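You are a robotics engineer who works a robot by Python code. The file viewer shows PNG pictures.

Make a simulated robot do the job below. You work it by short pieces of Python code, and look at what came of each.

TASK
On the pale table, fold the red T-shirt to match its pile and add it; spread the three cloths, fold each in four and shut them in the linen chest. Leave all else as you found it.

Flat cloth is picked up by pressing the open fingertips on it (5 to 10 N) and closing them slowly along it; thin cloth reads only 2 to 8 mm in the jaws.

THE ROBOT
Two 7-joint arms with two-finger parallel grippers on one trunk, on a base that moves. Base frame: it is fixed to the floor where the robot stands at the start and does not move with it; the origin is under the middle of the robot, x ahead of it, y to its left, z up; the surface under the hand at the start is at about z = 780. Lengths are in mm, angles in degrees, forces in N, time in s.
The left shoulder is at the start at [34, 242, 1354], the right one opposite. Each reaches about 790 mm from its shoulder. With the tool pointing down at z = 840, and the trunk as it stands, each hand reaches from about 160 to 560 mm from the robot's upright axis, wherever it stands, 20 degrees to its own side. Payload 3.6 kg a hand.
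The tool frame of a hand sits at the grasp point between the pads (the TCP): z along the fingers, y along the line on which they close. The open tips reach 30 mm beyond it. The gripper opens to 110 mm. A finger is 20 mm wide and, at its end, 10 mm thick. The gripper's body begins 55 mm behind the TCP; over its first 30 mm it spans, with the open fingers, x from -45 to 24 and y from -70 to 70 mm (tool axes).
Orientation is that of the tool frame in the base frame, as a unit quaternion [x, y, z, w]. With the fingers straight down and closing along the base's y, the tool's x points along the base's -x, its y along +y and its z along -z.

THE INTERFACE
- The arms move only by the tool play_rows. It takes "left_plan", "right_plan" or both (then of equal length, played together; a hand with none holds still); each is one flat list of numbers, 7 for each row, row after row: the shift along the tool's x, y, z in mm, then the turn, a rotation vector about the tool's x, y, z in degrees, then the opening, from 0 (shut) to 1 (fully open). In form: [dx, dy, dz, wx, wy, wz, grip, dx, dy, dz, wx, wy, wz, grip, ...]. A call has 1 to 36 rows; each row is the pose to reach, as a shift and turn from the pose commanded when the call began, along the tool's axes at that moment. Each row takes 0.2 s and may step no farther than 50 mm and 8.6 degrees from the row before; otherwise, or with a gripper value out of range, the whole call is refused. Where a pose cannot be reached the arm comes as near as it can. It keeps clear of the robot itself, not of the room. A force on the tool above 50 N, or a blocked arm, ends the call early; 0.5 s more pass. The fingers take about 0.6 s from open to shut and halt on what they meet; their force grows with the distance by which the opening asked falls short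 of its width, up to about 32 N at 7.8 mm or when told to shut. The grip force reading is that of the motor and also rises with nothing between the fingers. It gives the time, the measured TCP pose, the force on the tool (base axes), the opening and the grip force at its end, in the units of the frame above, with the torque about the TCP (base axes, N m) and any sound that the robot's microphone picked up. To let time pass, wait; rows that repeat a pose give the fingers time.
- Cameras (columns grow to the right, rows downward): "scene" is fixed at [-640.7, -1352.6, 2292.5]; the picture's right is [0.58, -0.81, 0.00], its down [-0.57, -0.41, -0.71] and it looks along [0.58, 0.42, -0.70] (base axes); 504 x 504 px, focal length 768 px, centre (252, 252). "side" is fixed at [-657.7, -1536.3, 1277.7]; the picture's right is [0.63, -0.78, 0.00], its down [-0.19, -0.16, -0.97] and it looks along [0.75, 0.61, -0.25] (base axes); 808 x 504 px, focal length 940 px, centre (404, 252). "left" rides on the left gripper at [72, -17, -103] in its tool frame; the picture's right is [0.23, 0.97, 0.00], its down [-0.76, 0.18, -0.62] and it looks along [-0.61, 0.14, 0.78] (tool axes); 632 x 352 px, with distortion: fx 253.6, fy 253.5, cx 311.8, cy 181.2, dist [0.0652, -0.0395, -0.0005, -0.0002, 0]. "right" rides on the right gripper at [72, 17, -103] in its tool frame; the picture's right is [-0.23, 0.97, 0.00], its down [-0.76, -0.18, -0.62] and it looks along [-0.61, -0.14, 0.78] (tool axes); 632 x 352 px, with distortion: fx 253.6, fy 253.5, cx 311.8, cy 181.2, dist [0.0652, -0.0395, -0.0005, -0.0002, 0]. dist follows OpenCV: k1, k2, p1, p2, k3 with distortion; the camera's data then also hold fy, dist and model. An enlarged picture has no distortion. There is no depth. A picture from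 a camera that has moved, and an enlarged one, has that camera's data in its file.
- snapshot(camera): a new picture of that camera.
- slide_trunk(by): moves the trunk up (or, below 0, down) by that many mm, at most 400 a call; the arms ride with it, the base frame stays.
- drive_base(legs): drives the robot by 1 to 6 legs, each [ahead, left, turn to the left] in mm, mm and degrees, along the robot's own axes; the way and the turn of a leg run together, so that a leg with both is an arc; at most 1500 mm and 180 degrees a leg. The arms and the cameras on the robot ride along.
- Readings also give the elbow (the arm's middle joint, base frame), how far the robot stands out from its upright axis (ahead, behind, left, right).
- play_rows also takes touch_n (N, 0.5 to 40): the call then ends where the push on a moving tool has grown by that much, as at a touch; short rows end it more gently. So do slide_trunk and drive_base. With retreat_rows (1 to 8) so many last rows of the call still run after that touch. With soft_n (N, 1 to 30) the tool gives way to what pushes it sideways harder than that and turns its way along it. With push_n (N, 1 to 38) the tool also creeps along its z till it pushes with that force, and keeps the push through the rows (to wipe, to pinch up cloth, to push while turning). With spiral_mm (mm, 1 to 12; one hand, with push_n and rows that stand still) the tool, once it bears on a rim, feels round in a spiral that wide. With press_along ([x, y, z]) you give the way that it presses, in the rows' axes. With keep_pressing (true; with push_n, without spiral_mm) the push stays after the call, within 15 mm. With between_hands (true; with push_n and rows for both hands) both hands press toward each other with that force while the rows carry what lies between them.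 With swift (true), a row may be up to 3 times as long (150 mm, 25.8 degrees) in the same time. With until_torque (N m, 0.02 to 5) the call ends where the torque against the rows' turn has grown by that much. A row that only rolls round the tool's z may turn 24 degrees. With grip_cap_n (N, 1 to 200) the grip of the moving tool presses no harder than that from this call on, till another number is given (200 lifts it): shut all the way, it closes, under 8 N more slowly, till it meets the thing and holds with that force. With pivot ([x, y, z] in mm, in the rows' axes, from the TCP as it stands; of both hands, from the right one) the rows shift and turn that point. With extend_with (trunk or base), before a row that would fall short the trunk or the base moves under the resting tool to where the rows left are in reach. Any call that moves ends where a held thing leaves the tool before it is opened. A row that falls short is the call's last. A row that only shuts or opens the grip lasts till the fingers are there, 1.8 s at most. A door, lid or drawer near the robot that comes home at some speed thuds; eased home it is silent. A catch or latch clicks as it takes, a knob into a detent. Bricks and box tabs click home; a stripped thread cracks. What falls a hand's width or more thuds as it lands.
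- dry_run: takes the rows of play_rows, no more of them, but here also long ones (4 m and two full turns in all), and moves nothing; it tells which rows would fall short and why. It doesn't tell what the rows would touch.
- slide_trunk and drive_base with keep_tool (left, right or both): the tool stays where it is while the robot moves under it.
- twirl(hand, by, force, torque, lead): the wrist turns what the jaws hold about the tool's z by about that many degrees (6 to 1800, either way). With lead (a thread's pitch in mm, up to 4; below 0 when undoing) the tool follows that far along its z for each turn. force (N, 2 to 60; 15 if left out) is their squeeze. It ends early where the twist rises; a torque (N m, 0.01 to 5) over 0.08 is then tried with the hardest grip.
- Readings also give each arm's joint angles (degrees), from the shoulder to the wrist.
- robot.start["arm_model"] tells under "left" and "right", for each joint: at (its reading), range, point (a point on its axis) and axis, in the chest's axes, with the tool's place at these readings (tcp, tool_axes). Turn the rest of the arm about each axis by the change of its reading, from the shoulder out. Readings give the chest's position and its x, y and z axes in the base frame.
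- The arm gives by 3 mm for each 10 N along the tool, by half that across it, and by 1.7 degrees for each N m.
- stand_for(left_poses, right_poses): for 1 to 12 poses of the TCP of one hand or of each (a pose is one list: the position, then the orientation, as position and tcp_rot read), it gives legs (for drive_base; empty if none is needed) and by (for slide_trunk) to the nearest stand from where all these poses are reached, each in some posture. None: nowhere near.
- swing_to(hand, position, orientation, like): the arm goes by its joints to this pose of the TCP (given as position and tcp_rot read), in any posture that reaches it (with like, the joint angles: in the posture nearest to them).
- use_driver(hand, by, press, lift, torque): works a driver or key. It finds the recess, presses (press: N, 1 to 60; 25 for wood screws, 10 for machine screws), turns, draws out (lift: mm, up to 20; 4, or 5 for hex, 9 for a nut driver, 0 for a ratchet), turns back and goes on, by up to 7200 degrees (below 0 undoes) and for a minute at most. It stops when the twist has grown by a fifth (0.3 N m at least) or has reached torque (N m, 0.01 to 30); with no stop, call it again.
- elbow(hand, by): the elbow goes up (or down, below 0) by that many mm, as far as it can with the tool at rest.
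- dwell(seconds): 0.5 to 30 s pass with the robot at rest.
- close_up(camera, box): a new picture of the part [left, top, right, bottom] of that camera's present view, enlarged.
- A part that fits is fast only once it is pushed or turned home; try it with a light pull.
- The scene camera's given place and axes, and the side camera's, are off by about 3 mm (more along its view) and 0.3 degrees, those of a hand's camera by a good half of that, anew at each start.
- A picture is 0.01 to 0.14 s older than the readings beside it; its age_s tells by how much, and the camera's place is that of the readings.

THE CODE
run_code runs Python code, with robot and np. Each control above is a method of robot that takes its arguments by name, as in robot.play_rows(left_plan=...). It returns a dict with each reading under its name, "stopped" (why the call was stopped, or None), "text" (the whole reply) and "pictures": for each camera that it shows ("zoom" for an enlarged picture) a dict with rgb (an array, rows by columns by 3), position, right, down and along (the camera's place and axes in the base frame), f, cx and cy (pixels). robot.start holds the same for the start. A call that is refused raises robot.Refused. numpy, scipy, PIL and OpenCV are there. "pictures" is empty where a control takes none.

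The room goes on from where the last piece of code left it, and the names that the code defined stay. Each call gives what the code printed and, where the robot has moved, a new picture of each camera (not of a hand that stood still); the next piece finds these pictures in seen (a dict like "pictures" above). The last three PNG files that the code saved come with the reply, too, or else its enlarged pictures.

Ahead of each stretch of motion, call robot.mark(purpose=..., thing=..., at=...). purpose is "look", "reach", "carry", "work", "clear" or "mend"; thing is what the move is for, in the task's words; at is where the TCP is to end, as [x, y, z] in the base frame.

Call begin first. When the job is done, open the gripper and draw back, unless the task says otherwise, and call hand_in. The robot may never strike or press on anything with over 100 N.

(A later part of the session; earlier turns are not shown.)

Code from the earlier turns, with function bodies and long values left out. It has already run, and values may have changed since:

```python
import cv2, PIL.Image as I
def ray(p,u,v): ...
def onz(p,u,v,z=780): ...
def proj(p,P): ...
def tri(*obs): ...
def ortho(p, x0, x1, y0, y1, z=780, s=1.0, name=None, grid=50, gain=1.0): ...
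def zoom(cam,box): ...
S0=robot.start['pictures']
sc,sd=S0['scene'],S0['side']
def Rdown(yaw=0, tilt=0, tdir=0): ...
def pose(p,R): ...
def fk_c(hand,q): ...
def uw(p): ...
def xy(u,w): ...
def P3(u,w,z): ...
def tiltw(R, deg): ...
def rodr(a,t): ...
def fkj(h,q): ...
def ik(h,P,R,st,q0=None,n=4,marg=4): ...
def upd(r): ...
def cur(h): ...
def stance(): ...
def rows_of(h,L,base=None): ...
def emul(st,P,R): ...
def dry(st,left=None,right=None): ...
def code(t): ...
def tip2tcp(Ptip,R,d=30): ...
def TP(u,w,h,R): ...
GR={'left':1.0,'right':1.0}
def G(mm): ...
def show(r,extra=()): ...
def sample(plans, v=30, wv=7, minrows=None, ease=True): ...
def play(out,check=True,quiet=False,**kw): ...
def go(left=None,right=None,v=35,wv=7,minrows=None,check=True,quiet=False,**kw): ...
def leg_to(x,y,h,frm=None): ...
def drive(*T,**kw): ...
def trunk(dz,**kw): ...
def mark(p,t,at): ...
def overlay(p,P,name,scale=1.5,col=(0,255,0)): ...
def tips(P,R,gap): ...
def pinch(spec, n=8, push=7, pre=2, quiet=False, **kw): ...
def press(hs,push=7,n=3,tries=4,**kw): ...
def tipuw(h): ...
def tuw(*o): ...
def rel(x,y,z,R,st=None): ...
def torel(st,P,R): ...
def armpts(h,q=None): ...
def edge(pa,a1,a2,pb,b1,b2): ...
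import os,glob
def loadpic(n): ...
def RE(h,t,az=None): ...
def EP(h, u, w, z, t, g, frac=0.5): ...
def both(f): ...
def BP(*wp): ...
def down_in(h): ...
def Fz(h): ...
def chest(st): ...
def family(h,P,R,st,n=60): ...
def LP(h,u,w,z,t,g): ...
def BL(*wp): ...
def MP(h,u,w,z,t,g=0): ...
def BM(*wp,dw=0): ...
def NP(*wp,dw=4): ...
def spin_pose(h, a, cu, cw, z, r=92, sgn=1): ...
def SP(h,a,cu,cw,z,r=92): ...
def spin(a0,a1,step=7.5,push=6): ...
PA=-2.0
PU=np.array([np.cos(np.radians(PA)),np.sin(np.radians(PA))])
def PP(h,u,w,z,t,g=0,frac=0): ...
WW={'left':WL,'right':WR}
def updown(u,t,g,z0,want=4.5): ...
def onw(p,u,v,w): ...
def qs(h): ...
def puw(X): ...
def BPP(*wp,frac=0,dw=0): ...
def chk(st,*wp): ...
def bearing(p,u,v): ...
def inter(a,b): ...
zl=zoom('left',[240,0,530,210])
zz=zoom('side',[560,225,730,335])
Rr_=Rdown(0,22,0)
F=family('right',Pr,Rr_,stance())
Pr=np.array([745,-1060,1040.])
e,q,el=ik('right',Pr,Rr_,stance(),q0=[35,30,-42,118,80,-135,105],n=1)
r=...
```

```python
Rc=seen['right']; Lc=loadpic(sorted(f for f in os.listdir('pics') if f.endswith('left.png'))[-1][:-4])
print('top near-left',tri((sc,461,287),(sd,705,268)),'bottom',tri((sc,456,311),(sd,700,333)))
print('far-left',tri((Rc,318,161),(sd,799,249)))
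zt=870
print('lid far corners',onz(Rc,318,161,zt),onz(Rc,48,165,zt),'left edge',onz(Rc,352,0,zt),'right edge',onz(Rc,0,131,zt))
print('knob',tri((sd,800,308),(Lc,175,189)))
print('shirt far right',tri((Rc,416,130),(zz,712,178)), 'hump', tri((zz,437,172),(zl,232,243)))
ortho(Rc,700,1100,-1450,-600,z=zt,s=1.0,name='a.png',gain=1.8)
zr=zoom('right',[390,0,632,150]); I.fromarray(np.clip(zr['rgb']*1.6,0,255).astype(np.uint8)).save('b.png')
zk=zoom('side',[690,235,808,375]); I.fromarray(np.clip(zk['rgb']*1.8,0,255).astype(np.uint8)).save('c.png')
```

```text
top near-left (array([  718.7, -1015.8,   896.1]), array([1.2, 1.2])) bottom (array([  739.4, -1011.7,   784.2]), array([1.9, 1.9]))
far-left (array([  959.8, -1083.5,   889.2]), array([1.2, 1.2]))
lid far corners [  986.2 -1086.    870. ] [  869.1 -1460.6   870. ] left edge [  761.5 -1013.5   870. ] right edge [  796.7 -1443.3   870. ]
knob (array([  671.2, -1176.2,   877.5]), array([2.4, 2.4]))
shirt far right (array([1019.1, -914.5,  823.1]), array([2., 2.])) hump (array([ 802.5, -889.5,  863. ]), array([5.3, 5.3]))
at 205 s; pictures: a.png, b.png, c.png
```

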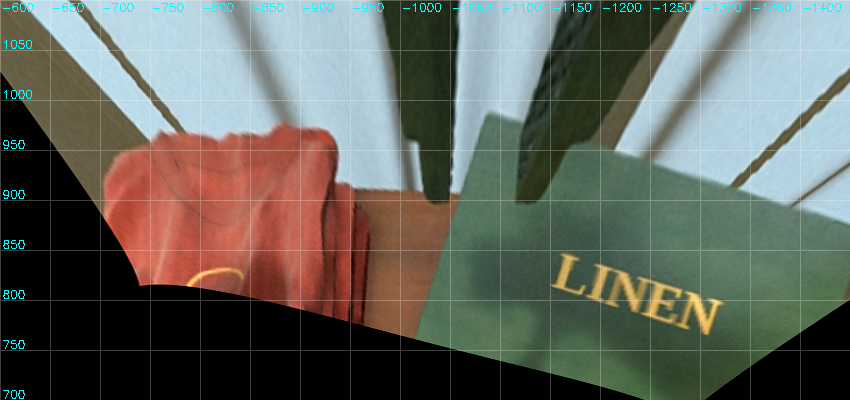

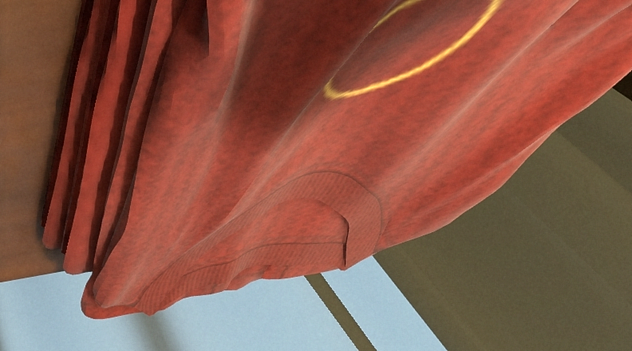

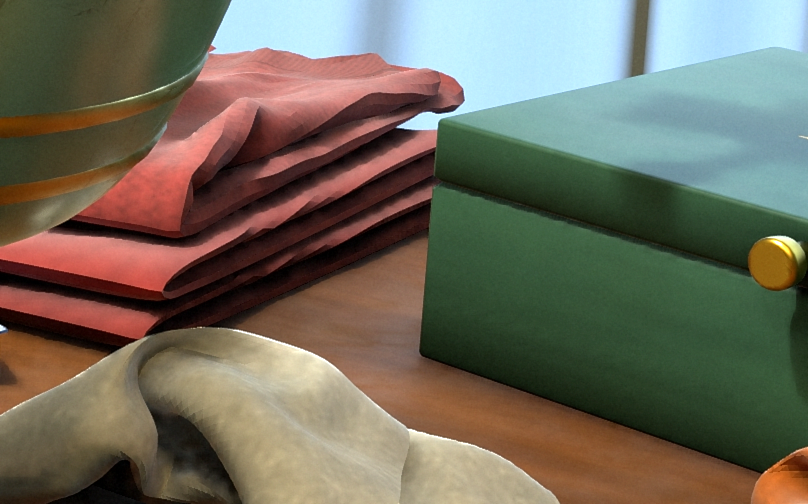

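```python
WC=6
mark('mend','red T-shirt, square it on the pile',PP('left',60,94,830,0)[0])
pl=BPP((70,905,5,16),(62,838,5,16))
go(left=[(np.array([690,-740,1020.]),RE('left',5,PA),G(20))]+pl['left'],right=[(np.array([735,-960,1000.]),Rdown(60,8,0),G(20))]+pl['right'],v=[36,30,18],wv=7.8)
F0={h:Fz(h) for h in WW}; dz={h:-6 for h in WW}
for it in range(7):
    r=go(**{h:[(cur(h)[0]+[0,0,dz[h]],cur(h)[1])] for h in WW},v=6,quiet=True,check=False)
    f={h:Fz(h)-F0[h] for h in WW}; print({h:round(f[h],1) for h in WW},[r[h+'_position'][2]-30 for h in WW])
    if min(f.values())>1.3: break
    for h in WW: dz[h]=0 if f[h]>1.3 else (-3 if f[h]<0.6 else -1.2)
```

```text
t=209.1 stopped=None
  left p=[729.2, -699.6, 868.3] F=[-0.1, 0.4, 1.3] gap=16.3 gf=0.1
  right p=[723.1, -874.6, 868.0] F=[0.1, -0.1, 0.3] gap=15.9 gf=0.1
  left joints allow a turn about the tool's z of: [140.0, -210.0] | right joints allow a turn about the tool's z of: [150.0, -180.0]
{'left': 3.9, 'right': 1.7} [833.8, 832.7]
at 210 s; pictures: scene, right, left, side
```

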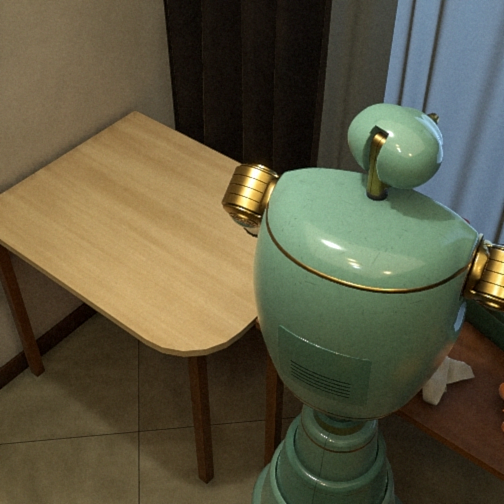

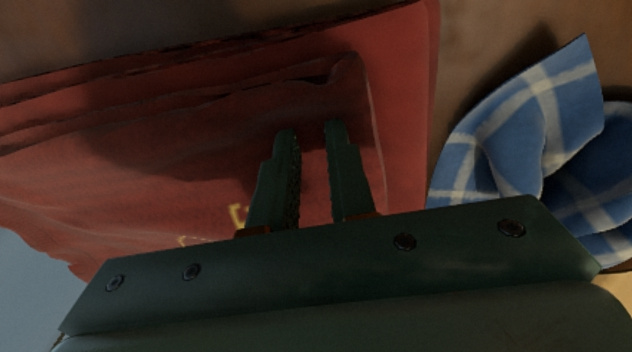

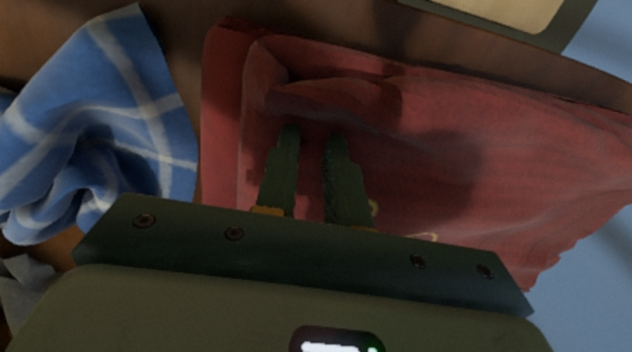

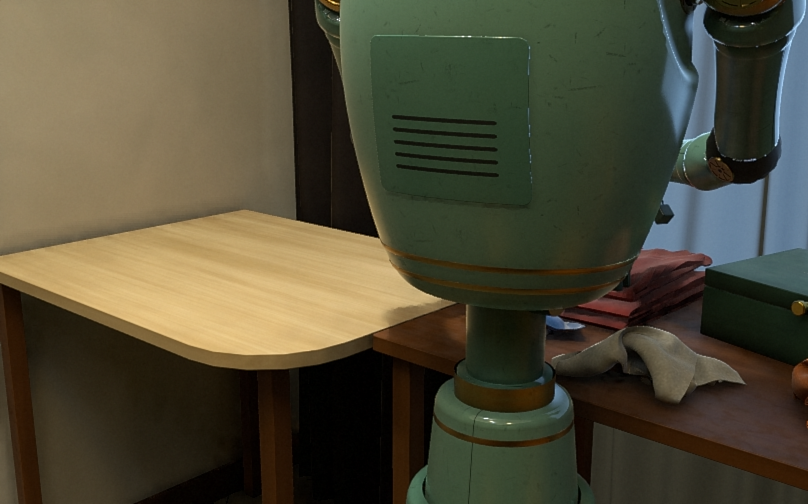

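```python
print(cur('left')[0], cur('right')[0])
d=np.r_[PU,0]*28
r=go(left=[(cur('left')[0]-d,cur('left')[1])],right=[(cur('right')[0]-d+[0,0,-0.7],cur('right')[1])],v=8)
zz=zoom('side',[560,225,730,335]); I.fromarray(np.clip(zz['rgb']*1.6,0,255).astype(np.uint8)).save('c.png')
```

```text
[ 729.3 -700.1  863.8] [ 722.9 -875.   862.7]
t=211.4 stopped=None
  left p=[701.5, -699.1, 862.7] F=[1.0, -0.4, 1.7] gap=16.3 gf=0.1
  right p=[695.2, -874.0, 861.3] F=[0.8, 0.0, 0.6] gap=15.9 gf=0.1
  left joints allow a turn about the tool's z of: [140.0, -190.0] | right joints allow a turn about the tool's z of: [130.0, -190.0]
at 211 s; pictures: scene, right, left, side, c.png
```

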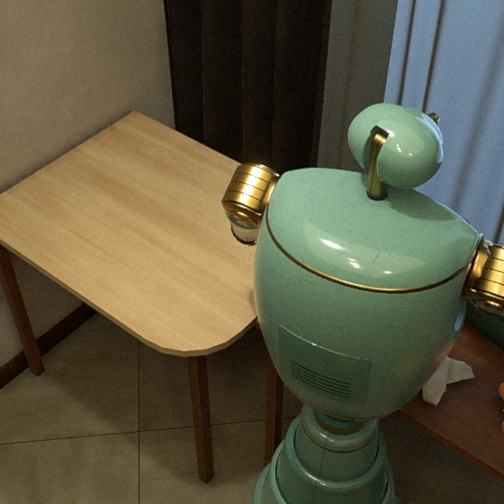

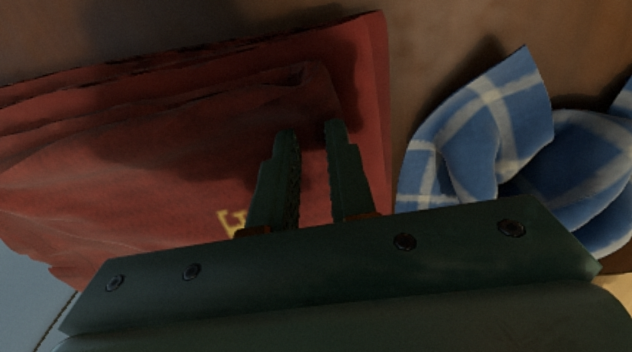

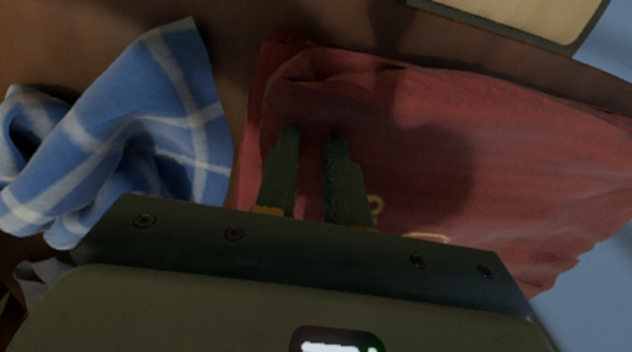

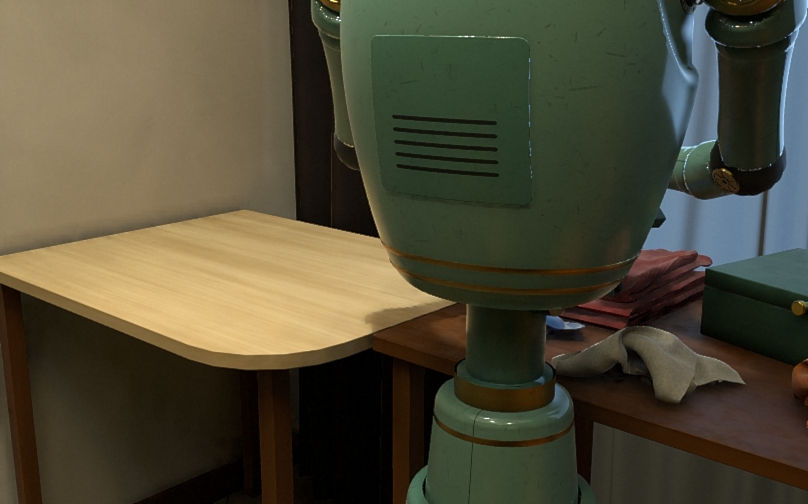

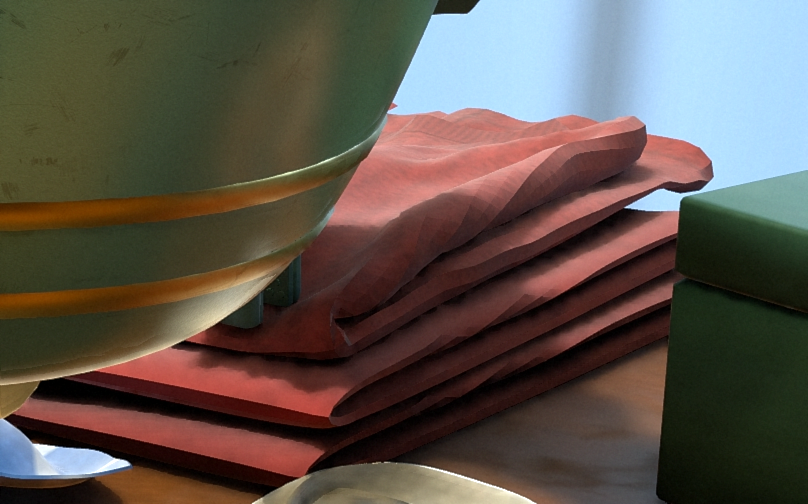

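```python
KA=-17.5; KN=np.array([671.,-1180,877])
def KR(t): return Rdown(KA,t,KA)
mark('reach','linen chest, lid knob',KN)
Rk=KR(35); Pk=KN-Rk.apply([0,0,105])
Lp=[(cur('left')[0]+[0,0,45],cur('left')[1]),(np.array([640,-690,970.]),Rdown(-90),G(40)),(np.array([570,-690,975.]),Rdown(-90),G(40))]
Rp=[(cur('right')[0]+[0,0,45],cur('right')[1]),(np.array([630,-1000,975.]),Rdown(40,15,KA),G(50)),(Pk,Rk,G(60))]
go(left=Lp,right=Rp,v=[22,40,40],wv=7.5)
```

```text
t=215.6 stopped=None
  left p=[570.0, -689.8, 974.6] F=[-0.3, -0.3, -0.3] gap=39.2 gf=0.0
  right p=[614.1, -1162.0, 962.0] F=[0.1, -0.9, -0.4] gap=58.5 gf=0.1
  left joints allow a turn about the tool's z of: [180.0, -160.0] | right joints allow a turn about the tool's z of: [120.0, -350.0]
at 216 s; pictures: scene, right, left, side
```

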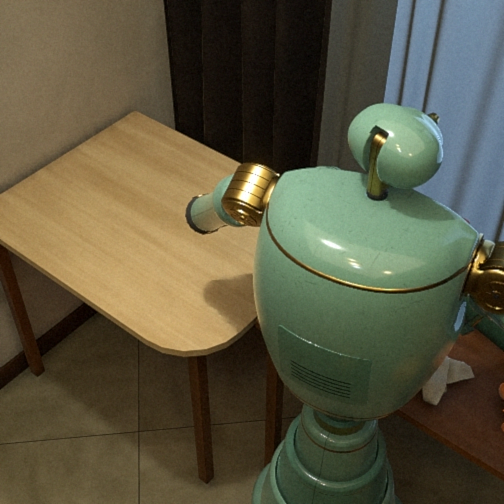

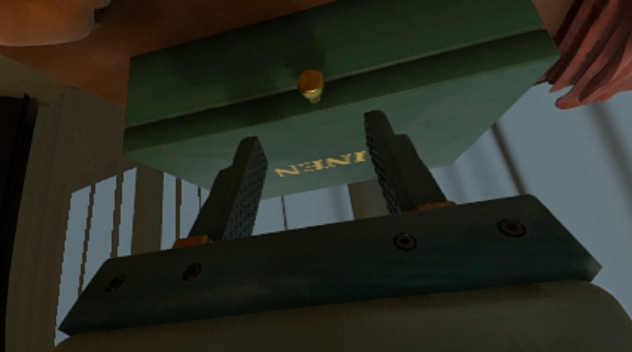

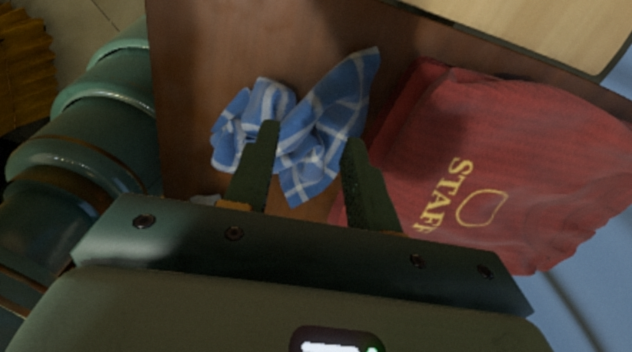

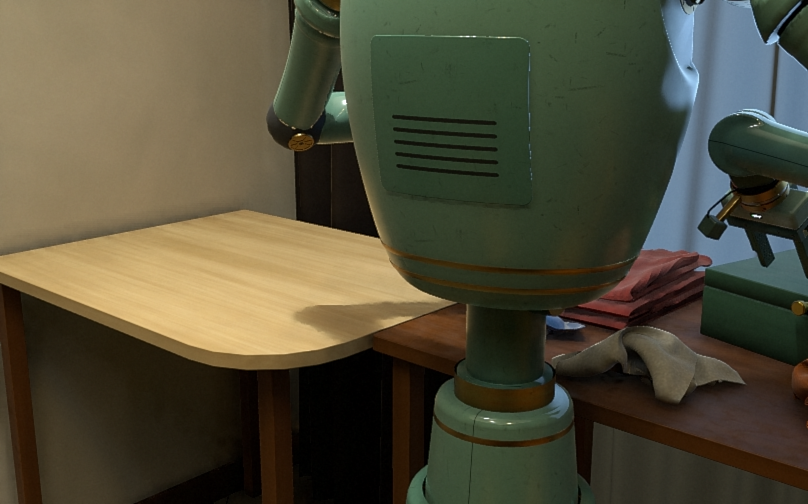

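```python
Rk_=seen['right']; zk2=zoom('right',[260,45,360,120]); zk=zoom('side',[770,285,808,330])
I.fromarray(np.clip(zk2['rgb']*1.8,0,255).astype(np.uint8)).save('a.png'); I.fromarray(np.clip(zk['rgb']*1.8,0,255).astype(np.uint8)).save('b.png')
print('knob face',tri((Rk_,311,80),(sd,797,308)))
print('top NL',tri((Rk_,560,56),(sd,705,268)),'seam NL',tri((Rk_,547,29),(sd,704,285)))
for z in (887,891): print(z,'NL',onz(Rk_,560,56,z),'NR',onz(Rk_,123,151,z),'FL',onz(Rk_,451,164,z),'FL2',onz(Rc,318,161,z),'FR',onz(Rc,48,165,z))
print('bottom NR',onz(Rk_,131,57,781),onz(Rk_,330,0,781))
zb_=zoom('left',[190,30,400,220]); I.fromarray(np.clip(zb_['rgb']*1.4,0,255).astype(np.uint8)).save('c.png')
```

```text
knob face (array([  657.6, -1173.3,   877.1]), array([2., 2.]))
top NL (array([  715.6, -1017.2,   897.4]), array([0.9, 0.9])) seam NL (array([  727.6, -1012.3,   866.9]), array([1.9, 1.9]))
887 NL [  736.1 -1007.    887. ] NR [  623.1 -1350.4   887. ] FL [  960.5 -1079.3   887. ] FL2 [  961.5 -1083.    887. ] FR [  852.7 -1430.8   887. ]
891 NL [  728.3 -1010.5   891. ] NR [  619.2 -1342.3   891. ] FL [  945.2 -1080.4   891. ] FL2 [  955.7 -1082.2   891. ] FR [  848.9 -1423.8   891. ]
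bottom NR [  623.6 -1350.9   781. ] [  684.1 -1152.2   781. ]
at 216 s; pictures: a.png, b.png, c.png
```

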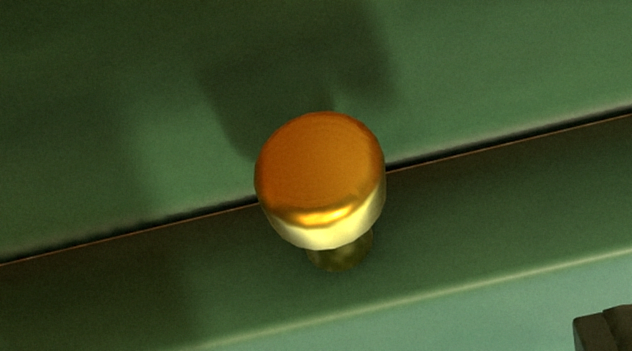

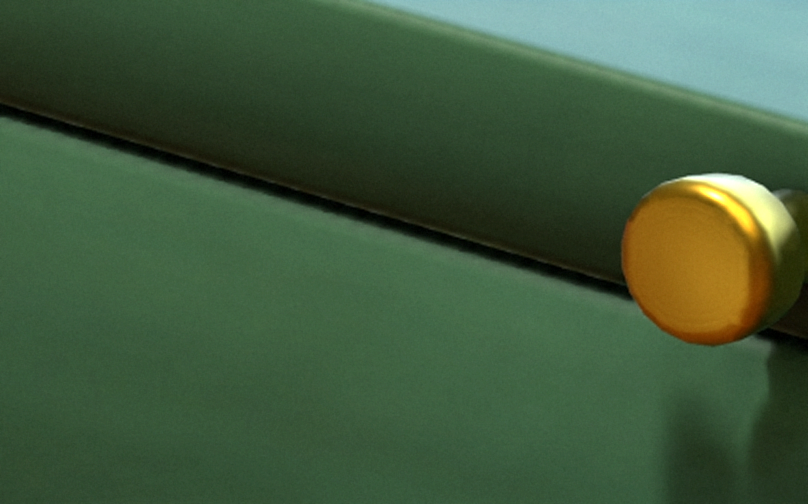

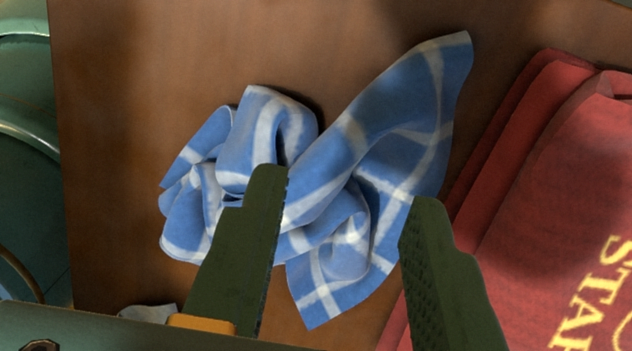

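```python
KA=-18.2; KU=np.array([np.cos(np.radians(KA)),np.sin(np.radians(KA)),0]); KW=np.array([-KU[1],KU[0],0]); K0=np.array([679.5,-1178.7,0])
def kuw(X): d=np.array(X)-K0; return np.array([d@KU,d@KW,X[2]])
def KP(u,w,z): return K0+u*KU+w*KW+[0,0,z]
d=ray(zk2,340,250); X=zk2['position']+d*((K0-zk2['position'])@KU)/(d@KU); print('stem base',kuw(X))
print('face',kuw(onz(zk2,320,166,X[2])))
d=ray(zk2,500,140); Y=zk2['position']+d*((K0-zk2['position'])@KU)/(d@KU); print('seam',kuw(Y))
kf=kuw(onz(zk2,320,166,X[2])); ku,kw,kz=kf[0]+6,(kf[1]+kuw(X)[1])/2,X[2]; print(ku,kw,kz)
HU,HZ=240.,861.
def lidpose(a,g=0,back=0):
    r=np.array([ku-HU,kz-HZ]); c,s=np.cos(np.radians(a)),np.sin(np.radians(a))
    u=HU+c*r[0]+s*r[1]; z=HZ-s*r[0]+c*r[1]
    R=KR(np.interp(a,[0,30,100],[35,45,62]))
    return (KP(u,kw,z)-R.apply([0,0,20+back]),R,g)
print(dry(None,None,[lidpose(0,0.4)]+[lidpose(a) for a in range(0,111,10)]))
```

```text
stem base [  0.   -1.5 876. ]
face [-23.  -1. 876.]
seam [ -0.   29.8 860.9]
-17.016919360720415 -1.261500100213637 875.9685118818526
every row is in reach
at 216 s; pictures: scene, side
```

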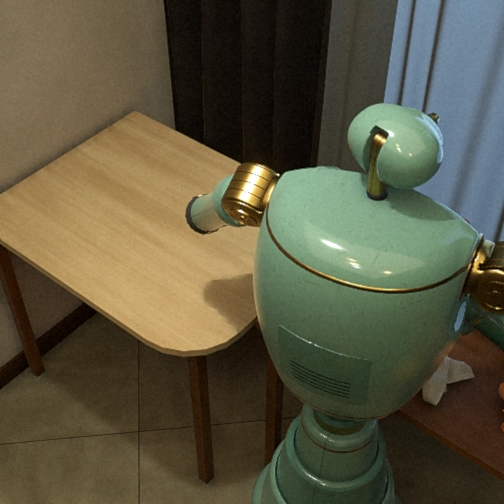

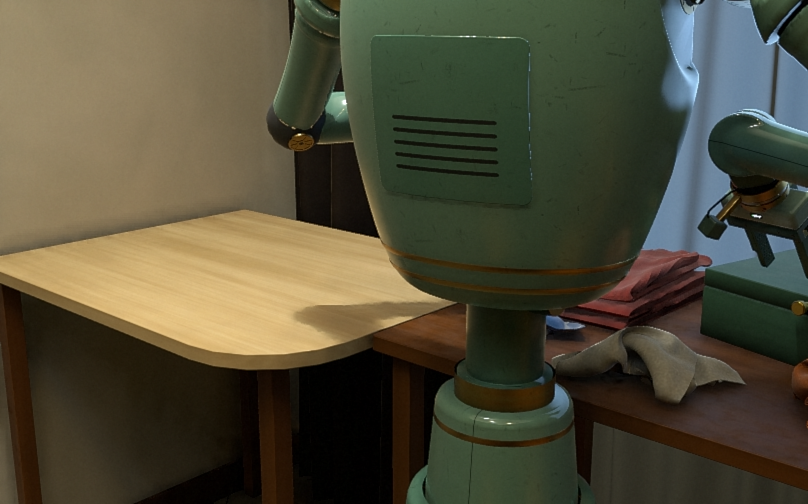

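```python
ku=-18.5
go(right=[lidpose(0,G(44),back=30),lidpose(0,G(40))],v=[28,14],quiet=True)
r=upd(robot.play_rows(right_plan=[0,0,0,0,0,0,0],grip_cap_n=8)); GR['right']=0; show(r)
mark('work','linen chest, lid',lidpose(100)[0])
r=play({'right':[lidpose(a) for a in (1.5,4,8,13,18,23,27,30)]})
```

```text
t=219.0 stopped=None
  left p=[570.2, -689.7, 974.7] F=[0.0, 0.1, -0.6] gap=39.2 gf=0.1
  right p=[650.6, -1171.7, 892.8] F=[-0.1, -1.6, 1.4] gap=21.1 gf=8.5
  right joints allow a turn about the tool's z of: [120.0, -340.0]
t=221.0 stopped=None
  left p=[570.0, -689.9, 974.7] F=[-0.1, -0.1, -0.2] gap=39.2 gf=0.1
  right p=[685.6, -1182.4, 1016.9] F=[-3.2, -1.4, -0.9] gap=21.1 gf=8.5
  right joints allow a turn about the tool's z of: [120.0, -340.0]
at 221 s; pictures: scene, right, side
```

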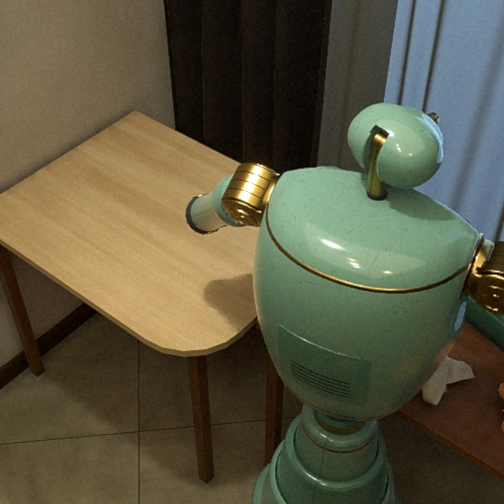

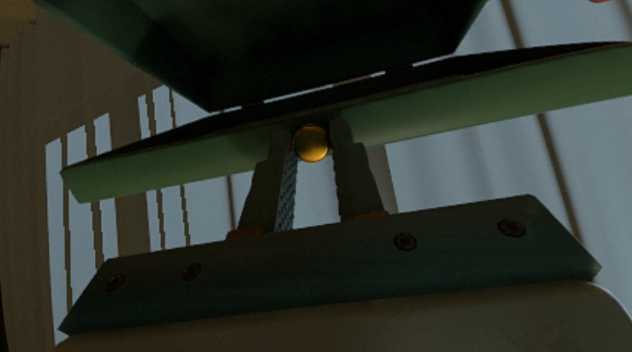

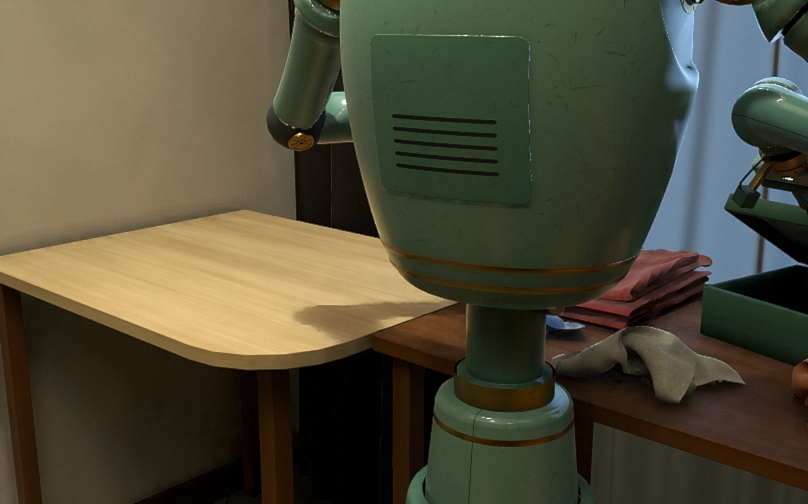

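```python
r=play({'right':[lidpose(a) for a in (33,39,46,53,60,66,70)]})
F=np.array(r['right_wrist_force'])
if np.linalg.norm(F)<9:
    r=play({'right':[lidpose(a) for a in (73,79,85,90,93,95)]})
```

```text
t=223.4 stopped=None
  left p=[570.0, -689.5, 974.8] F=[-0.5, -0.1, -0.4] gap=39.2 gf=0.0
  right p=[822.8, -1226.3, 1122.1] F=[-0.5, -1.0, 1.9] gap=21.1 gf=8.5
  right joints allow a turn about the tool's z of: [140.0, -300.0]
t=225.0 stopped=None
  left p=[570.1, -689.4, 974.6] F=[-0.5, 0.1, -0.5] gap=39.2 gf=0.0
  right p=[926.6, -1259.9, 1128.0] F=[1.9, -0.5, 4.4] gap=21.1 gf=8.2
  right joints allow a turn about the tool's z of: [180.0, -290.0]
at 225 s; pictures: scene, right, side
```

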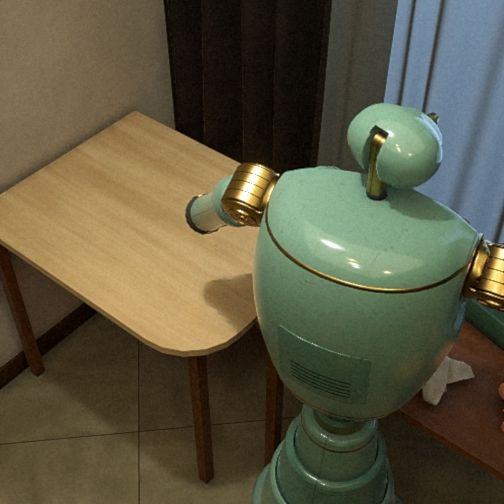

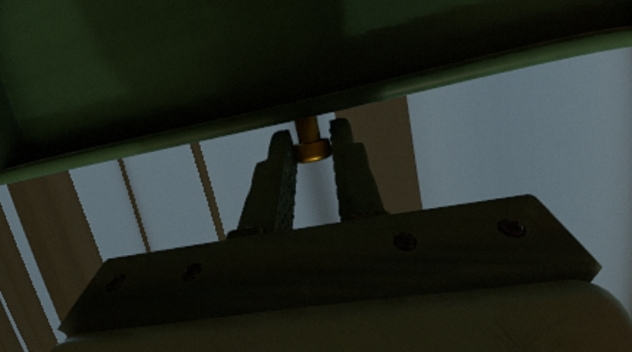

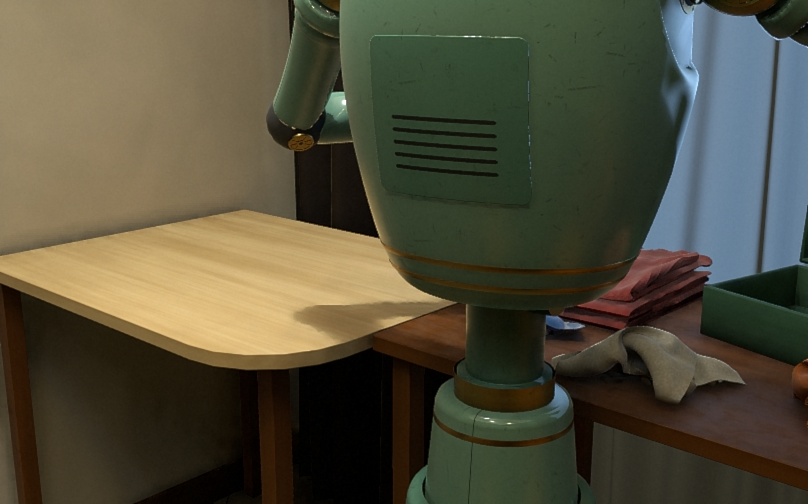

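```python
HU,HZ=242.,864.
r=play({'right':[lidpose(a) for a in np.arange(96.5,113,1.5)]},touch_n=3)
p,R=cur('right'); k=kuw(p+R.apply([0,0,20])); print(k,np.degrees(np.arctan2(k[2]-HZ,-(k[0]-HU)))-np.degrees(np.arctan2(kz-HZ,HU-ku)))
```

```text
t=226.0 stopped=stopped in row 2 (right hand): the force on the tool changed by as much as was asked; the commanded pose now lies on the row's line, as far along as the tool got
  left p=[571.0, -689.5, 974.5] F=[-0.2, -0.2, -0.6] gap=39.2 gf=0.0
  right p=[930.2, -1261.1, 1127.8] F=[1.6, 1.2, -1.4] gap=21.1 gf=7.9
  right joints allow a turn about the tool's z of: [180.0, -290.0] | stopped in row 2 (right hand): the force on the tool changed by as much as was asked; the commanded pose now lies on the row's line, as far along as the tool got
[ 281.3    0.1 1118. ] 96.1720634380228
at 226 s; pictures: scene, right, side
```

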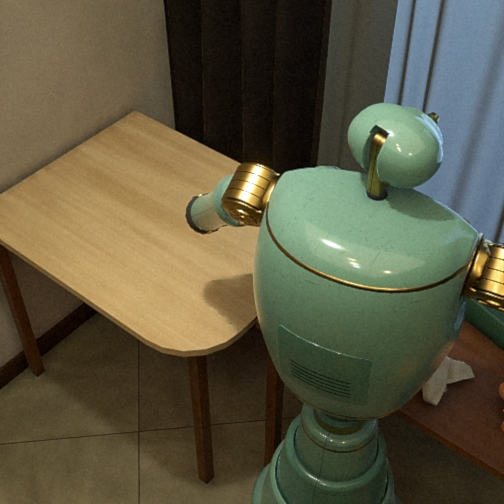

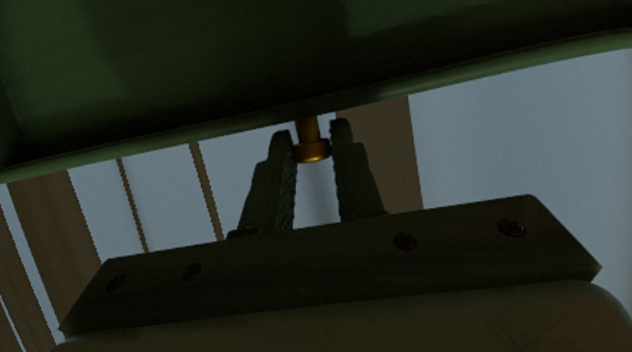

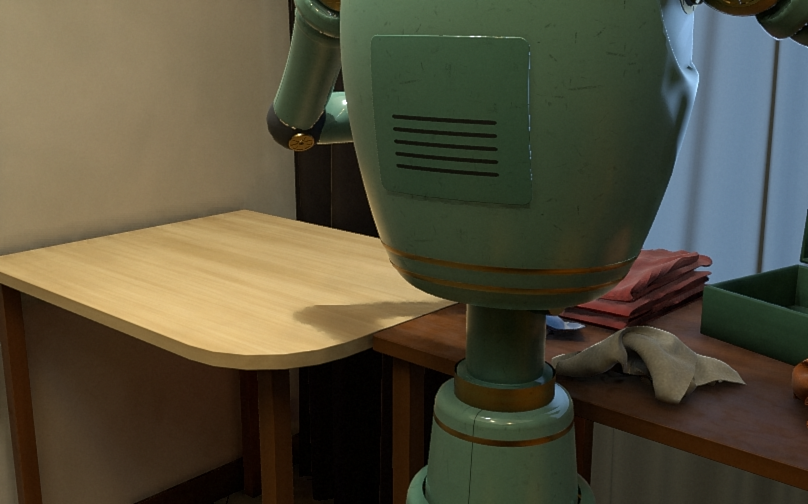

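```python
HU,HZ=241.5,863.
for a in (99,102,105,108,111,114):
    r=play({'right':[lidpose(a-1.2),lidpose(a)]},quiet=True,check=False)
    f=np.array(r['right_wrist_force']); print(a,f,round(f@KU,1)); AOPEN=a
    if f@KU<-1.0: break
```

```text
99 [-5.2  1.4 -2.2] -5.4
at 227 s; pictures: scene, right, side
```

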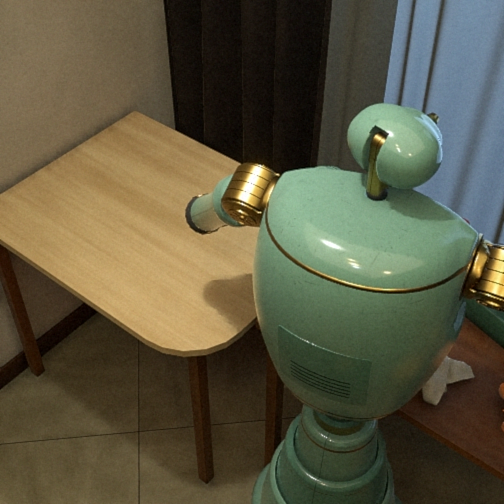

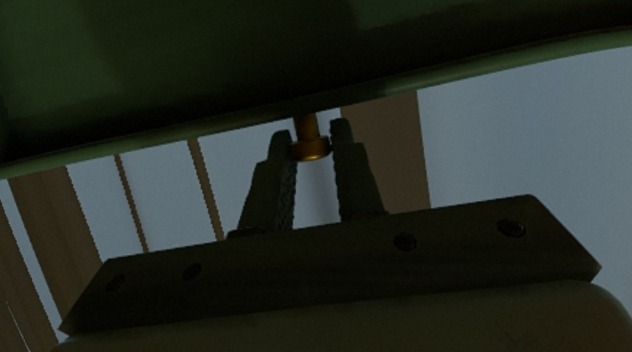

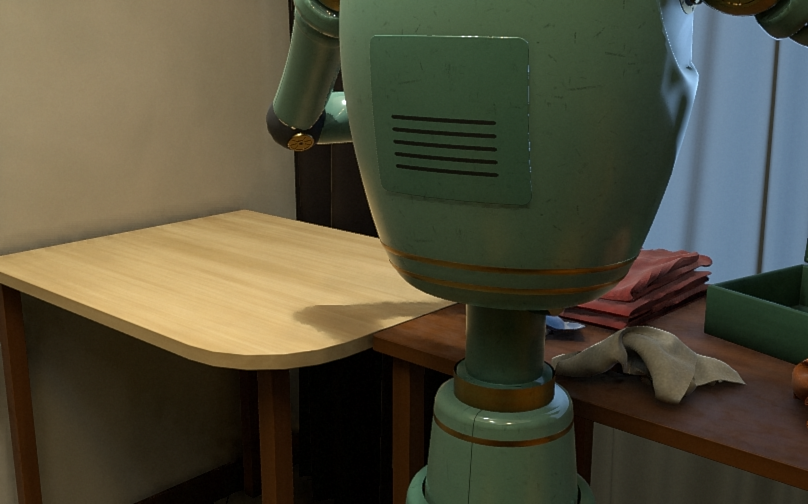

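```python
r=play({'right':[lidpose(97.5),lidpose(97)]},check=False)
KOPEN=cur('right')
mark('clear','linen chest, lid',[620,-1120,1030])
r=upd(robot.play_rows(right_plan=[0,0,0,0,0,0,G(44)],grip_cap_n=200)); GR['right']=G(44)
go(right=[lidpose(97,G(44),back=50),(np.array([700,-1180,1090.]),Rdown(-10,20,-10),G(44)),(np.array([600,-1130,990.]),Rdown(0,0,0),G(44))],v=[22,40,40])
```

```text
t=227.5 stopped=None
  left p=[570.5, -690.1, 974.7] F=[-0.3, -0.2, -0.5] gap=39.2 gf=0.1
  right p=[937.0, -1266.8, 1128.9] F=[0.0, -4.3, -2.0] gap=21.1 gf=8.4
  right joints allow a turn about the tool's z of: [180.0, -310.0]
t=231.5 stopped=None
  left p=[570.5, -689.8, 974.8] F=[0.1, 0.0, -0.6] gap=39.2 gf=0.0
  right p=[600.1, -1130.7, 989.5] F=[0.0, 0.0, 0.2] gap=44.0 gf=0.1
  right joints allow a turn about the tool's z of: [60.0, -290.0]
at 231 s; pictures: scene, right, side
```

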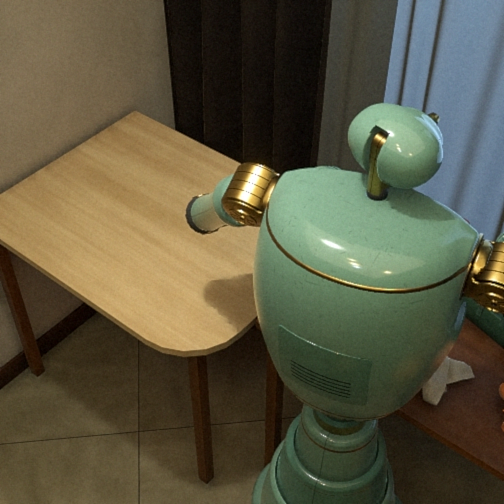

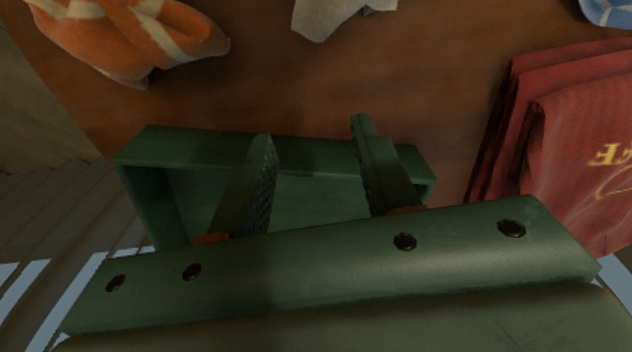

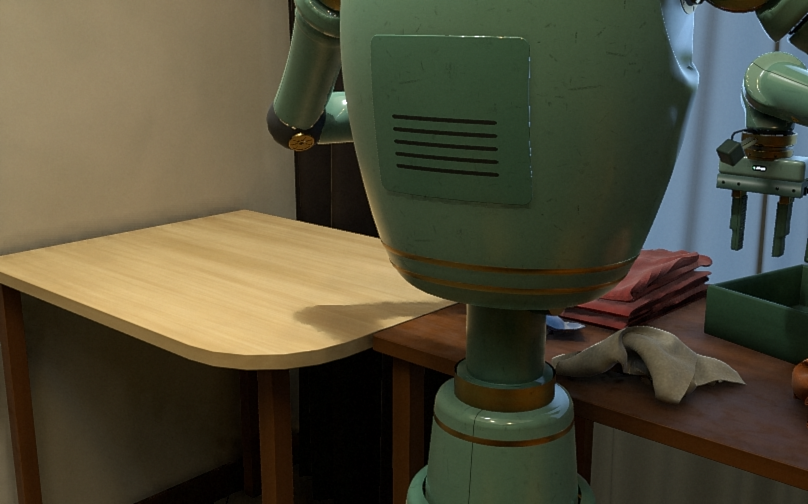

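```python
Rk_=seen['right']
print('chest bottom',onz(Rk_,147,125,781),onz(Rk_,415,145,781),'top',onz(Rk_,113,159,861),onz(Rk_,436,181,861))
fs=sorted(f[:-4] for f in os.listdir('pics') if f.endswith('.png')); print(fs[-45:])
```

```text
chest bottom [  628.9 -1357.9   781. ] [  741. -1014.   781.] top [  629.7 -1354.3   861. ] [  741.3 -1015.4   861. ]
['620_right', '620_scene', '620_side', '621_zoom', '622_zoom', '626_left', '626_right', '626_scene', '626_side', '629_zoom', '630_left', '630_right', '630_scene', '630_side', '633_left', '633_right', '633_scene', '633_side', '634_zoom', '635_zoom', '636_zoom', '638_left', '638_right', '638_scene', '638_side', '644_left', '644_right', '644_scene', '644_side', '649_left', '649_right', '649_scene', '649_side', '652_left', '652_right', '652_scene', '652_side', '654_left', '654_right', '654_scene', '654_side', '659_left', '659_right', '659_scene', '659_side']
at 231 s; pictures: none, as the robot has not moved
```

```python
L626,R626,L630=loadpic('626_left'),loadpic('626_right'),loadpic('630_left'); L620,R620=loadpic('620_left'),loadpic('620_right')
print('left corner',tri((L626,191,16),(L630,378,47),(sc,319,272),(L620,137,3)))
print('right corner',tri((R626,525,44),(L630,292,207),(sd,585,326),(R620,585,33)))
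a=ortho(L630,430,720,-920,-600,z=800,s=2.2,grid=50,gain=1.4); b=ortho(S0['scene'],430,720,-920,-600,z=800,s=2.2,gain=1.4)
I.fromarray(np.hstack([a,b])).save('a.png')
I.fromarray(np.clip(np.hstack([cv2.resize(L626['rgb'][:290,:290],None,fx=2,fy=2),cv2.resize(R626['rgb'][:290,342:],None,fx=2,fy=2)])*1.7,0,255).astype(np.uint8)).save('b.png')
```

```text
left corner (array([ 616.2, -690.7,  968.4]), array([106.1,  88.8,  93.6, 158.6]))
right corner (array([ 705.7, -847.2,  836.2]), array([ 95.1,  66. ,  67.6, 131.3]))
at 231 s; pictures: a.png, b.png
```

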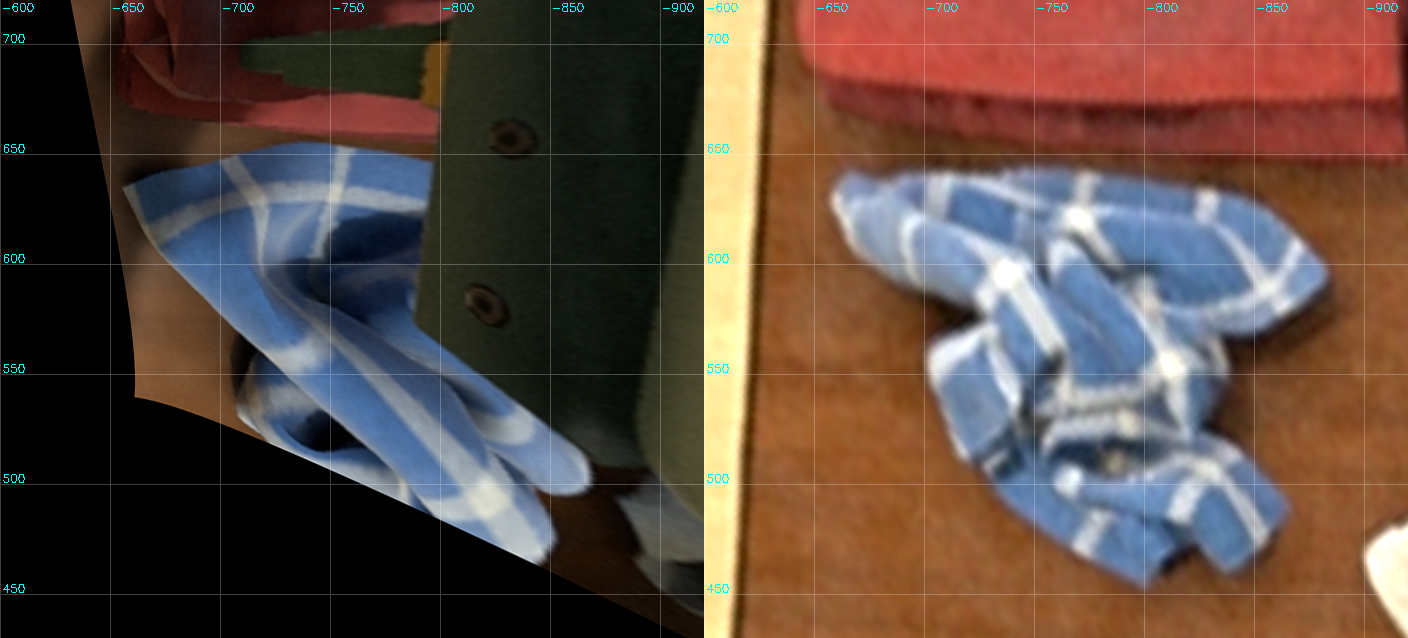

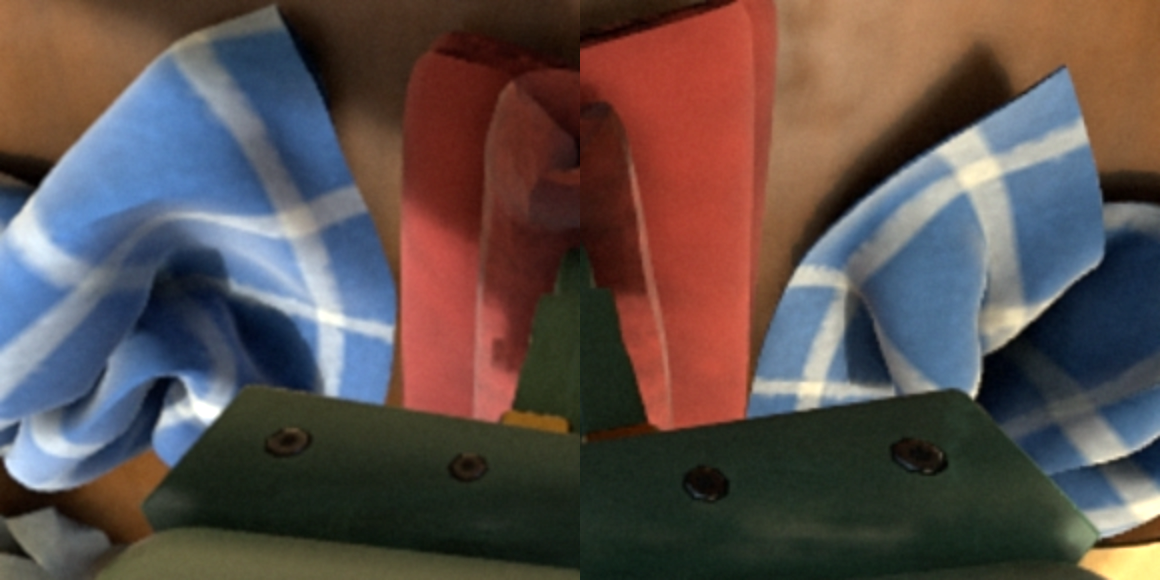

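```python
L633,R630=loadpic('633_left'),loadpic('630_right')
cL,e=tri((L626,137,3),(L630,191,16),(L633,378,47),(sc,319,272)); print('left corner',cL,e)
cR,e=tri((R626,585,33),(R630,525,44),(L633,291,207),(sd,585,326)); print('right corner',cR,e)
print('L side',tri((L626,85,27),(L630,141,39),(L633,354,52)))
print('L hem1',tri((L626,179,98),(L630,221,107),(L633,371,88)))
print('R side',tri((R626,603,130),(R630,553,140)))
print('R hem1',tri((R626,535,64),(R630,480,75)))
print('R hem2',tri((R626,450,137),(R630,409,146)))
```

```text
left corner [ 634.1 -656.4  799.3] [2.1 0.8 5.5 4.1]
right corner [ 583.2 -889.1  807.6] [2.1 2.1 4.1 3. ]
L side (array([ 607.8, -669.8,  798.9]), array([2.3, 1.7, 4. ]))
L hem1 (array([ 644.2, -706.5,  784.2]), array([4. , 3.9, 7.8]))
R side (array([ 558. , -831.9,  811.7]), array([0.7, 0.7]))
R hem1 (array([ 599.7, -877.9,  802.6]), array([0., 0.]))
R hem2 (array([ 637.6, -835. ,  795.8]), array([0.8, 0.8]))
at 231 s; pictures: none, as the robot has not moved
```

```python
def CP(P,az,t,g,yaw,frac=-0.5,adv=0):
    # fingers point toward azimuth az with tilt t; the lower (frac=-.5) finger's inner tip edge is at P + adv along az
    a=np.array([np.cos(np.radians(az)),np.sin(np.radians(az)),0]); R=Rdown(yaw,t,az); n=a*np.cos(np.radians(t))+np.array([0,0,np.sin(np.radians(t))])
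    return (np.array(P,float)+a*adv-R.apply([0,0,30])-n*g*frac,R,G(g))
def gl(z,adv,g=36): return CP([cL[0],cL[1],z],-117,45,g,-27,adv=adv)
def gr(z,adv,g=36): return CP([cR[0],cR[1],z],74,38,g,-16,adv=adv)
Lp=[gl(860,-25),gl(803,-16)]; Rp=[gr(885,-40),gr(808,-16)]
mark('reach','blue cloth, two corners',gl(790,18)[0])
go(left=Lp,right=Rp,v=[38,20],wv=7.5)
```

```text
t=235.1 stopped=None
  left p=[644.7, -635.2, 837.1] F=[-0.3, -0.1, 1.2] gap=36.3 gf=0.0
  right p=[576.9, -908.3, 842.8] F=[-1.0, -1.3, 0.1] gap=35.1 gf=0.1
  left joints allow a turn about the tool's z of: [170.0, -180.0] | right joints allow a turn about the tool's z of: [80.0, -360.0]
at 235 s; pictures: scene, right, left, side
```

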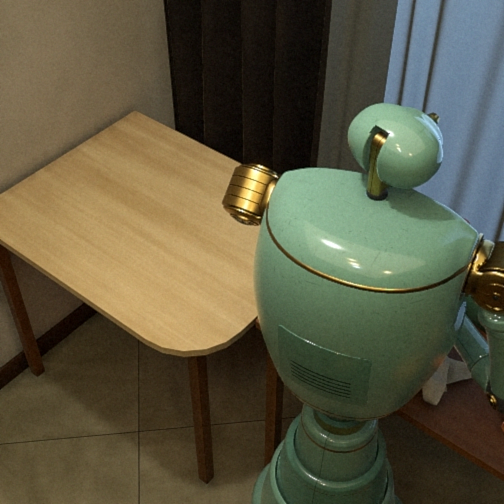

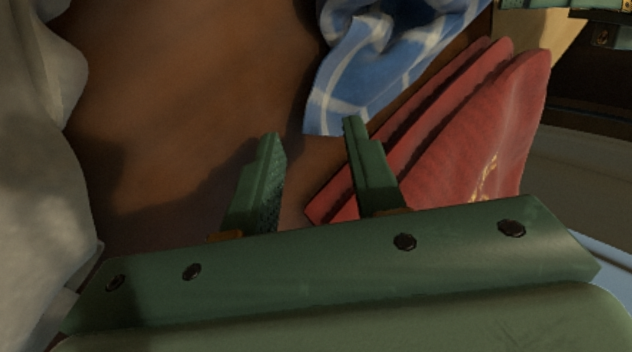

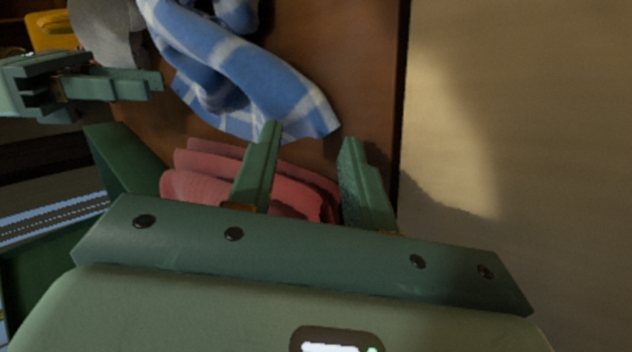

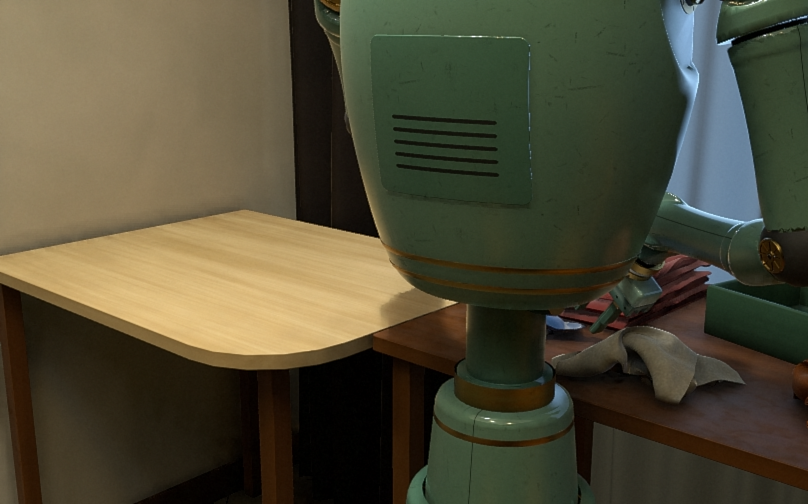

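```python
print(proj(seen['left'],cL),proj(seen['right'],cR))
z1_=zoom('right',[240,60,400,190]); z2_=zoom('left',[240,60,400,190])
I.fromarray(np.clip(np.hstack([z1_['rgb'],z2_['rgb']])*1.4,0,255).astype(np.uint8)).save('a.png')
print(tri((seen['right'],303,133),(R626,585,33),(R630,525,44),(sd,585,326)))
print(tri((seen['left'],340,125),(L626,137,3),(L630,191,16)),tri((seen['left'],321,139),(L626,137,3),(L630,191,16)))
```

```text
[327.6 130.9] [303.3 134.2]
(array([ 582.5, -890.2,  809.3]), array([1.3, 1.2, 1.5, 2.1]))
(array([ 631.6, -657.7,  786.4]), array([1.6, 1. , 0.7])) (array([ 637.8, -654.8,  807. ]), array([0.7, 1.7, 1.5]))
at 235 s; pictures: a.png
```

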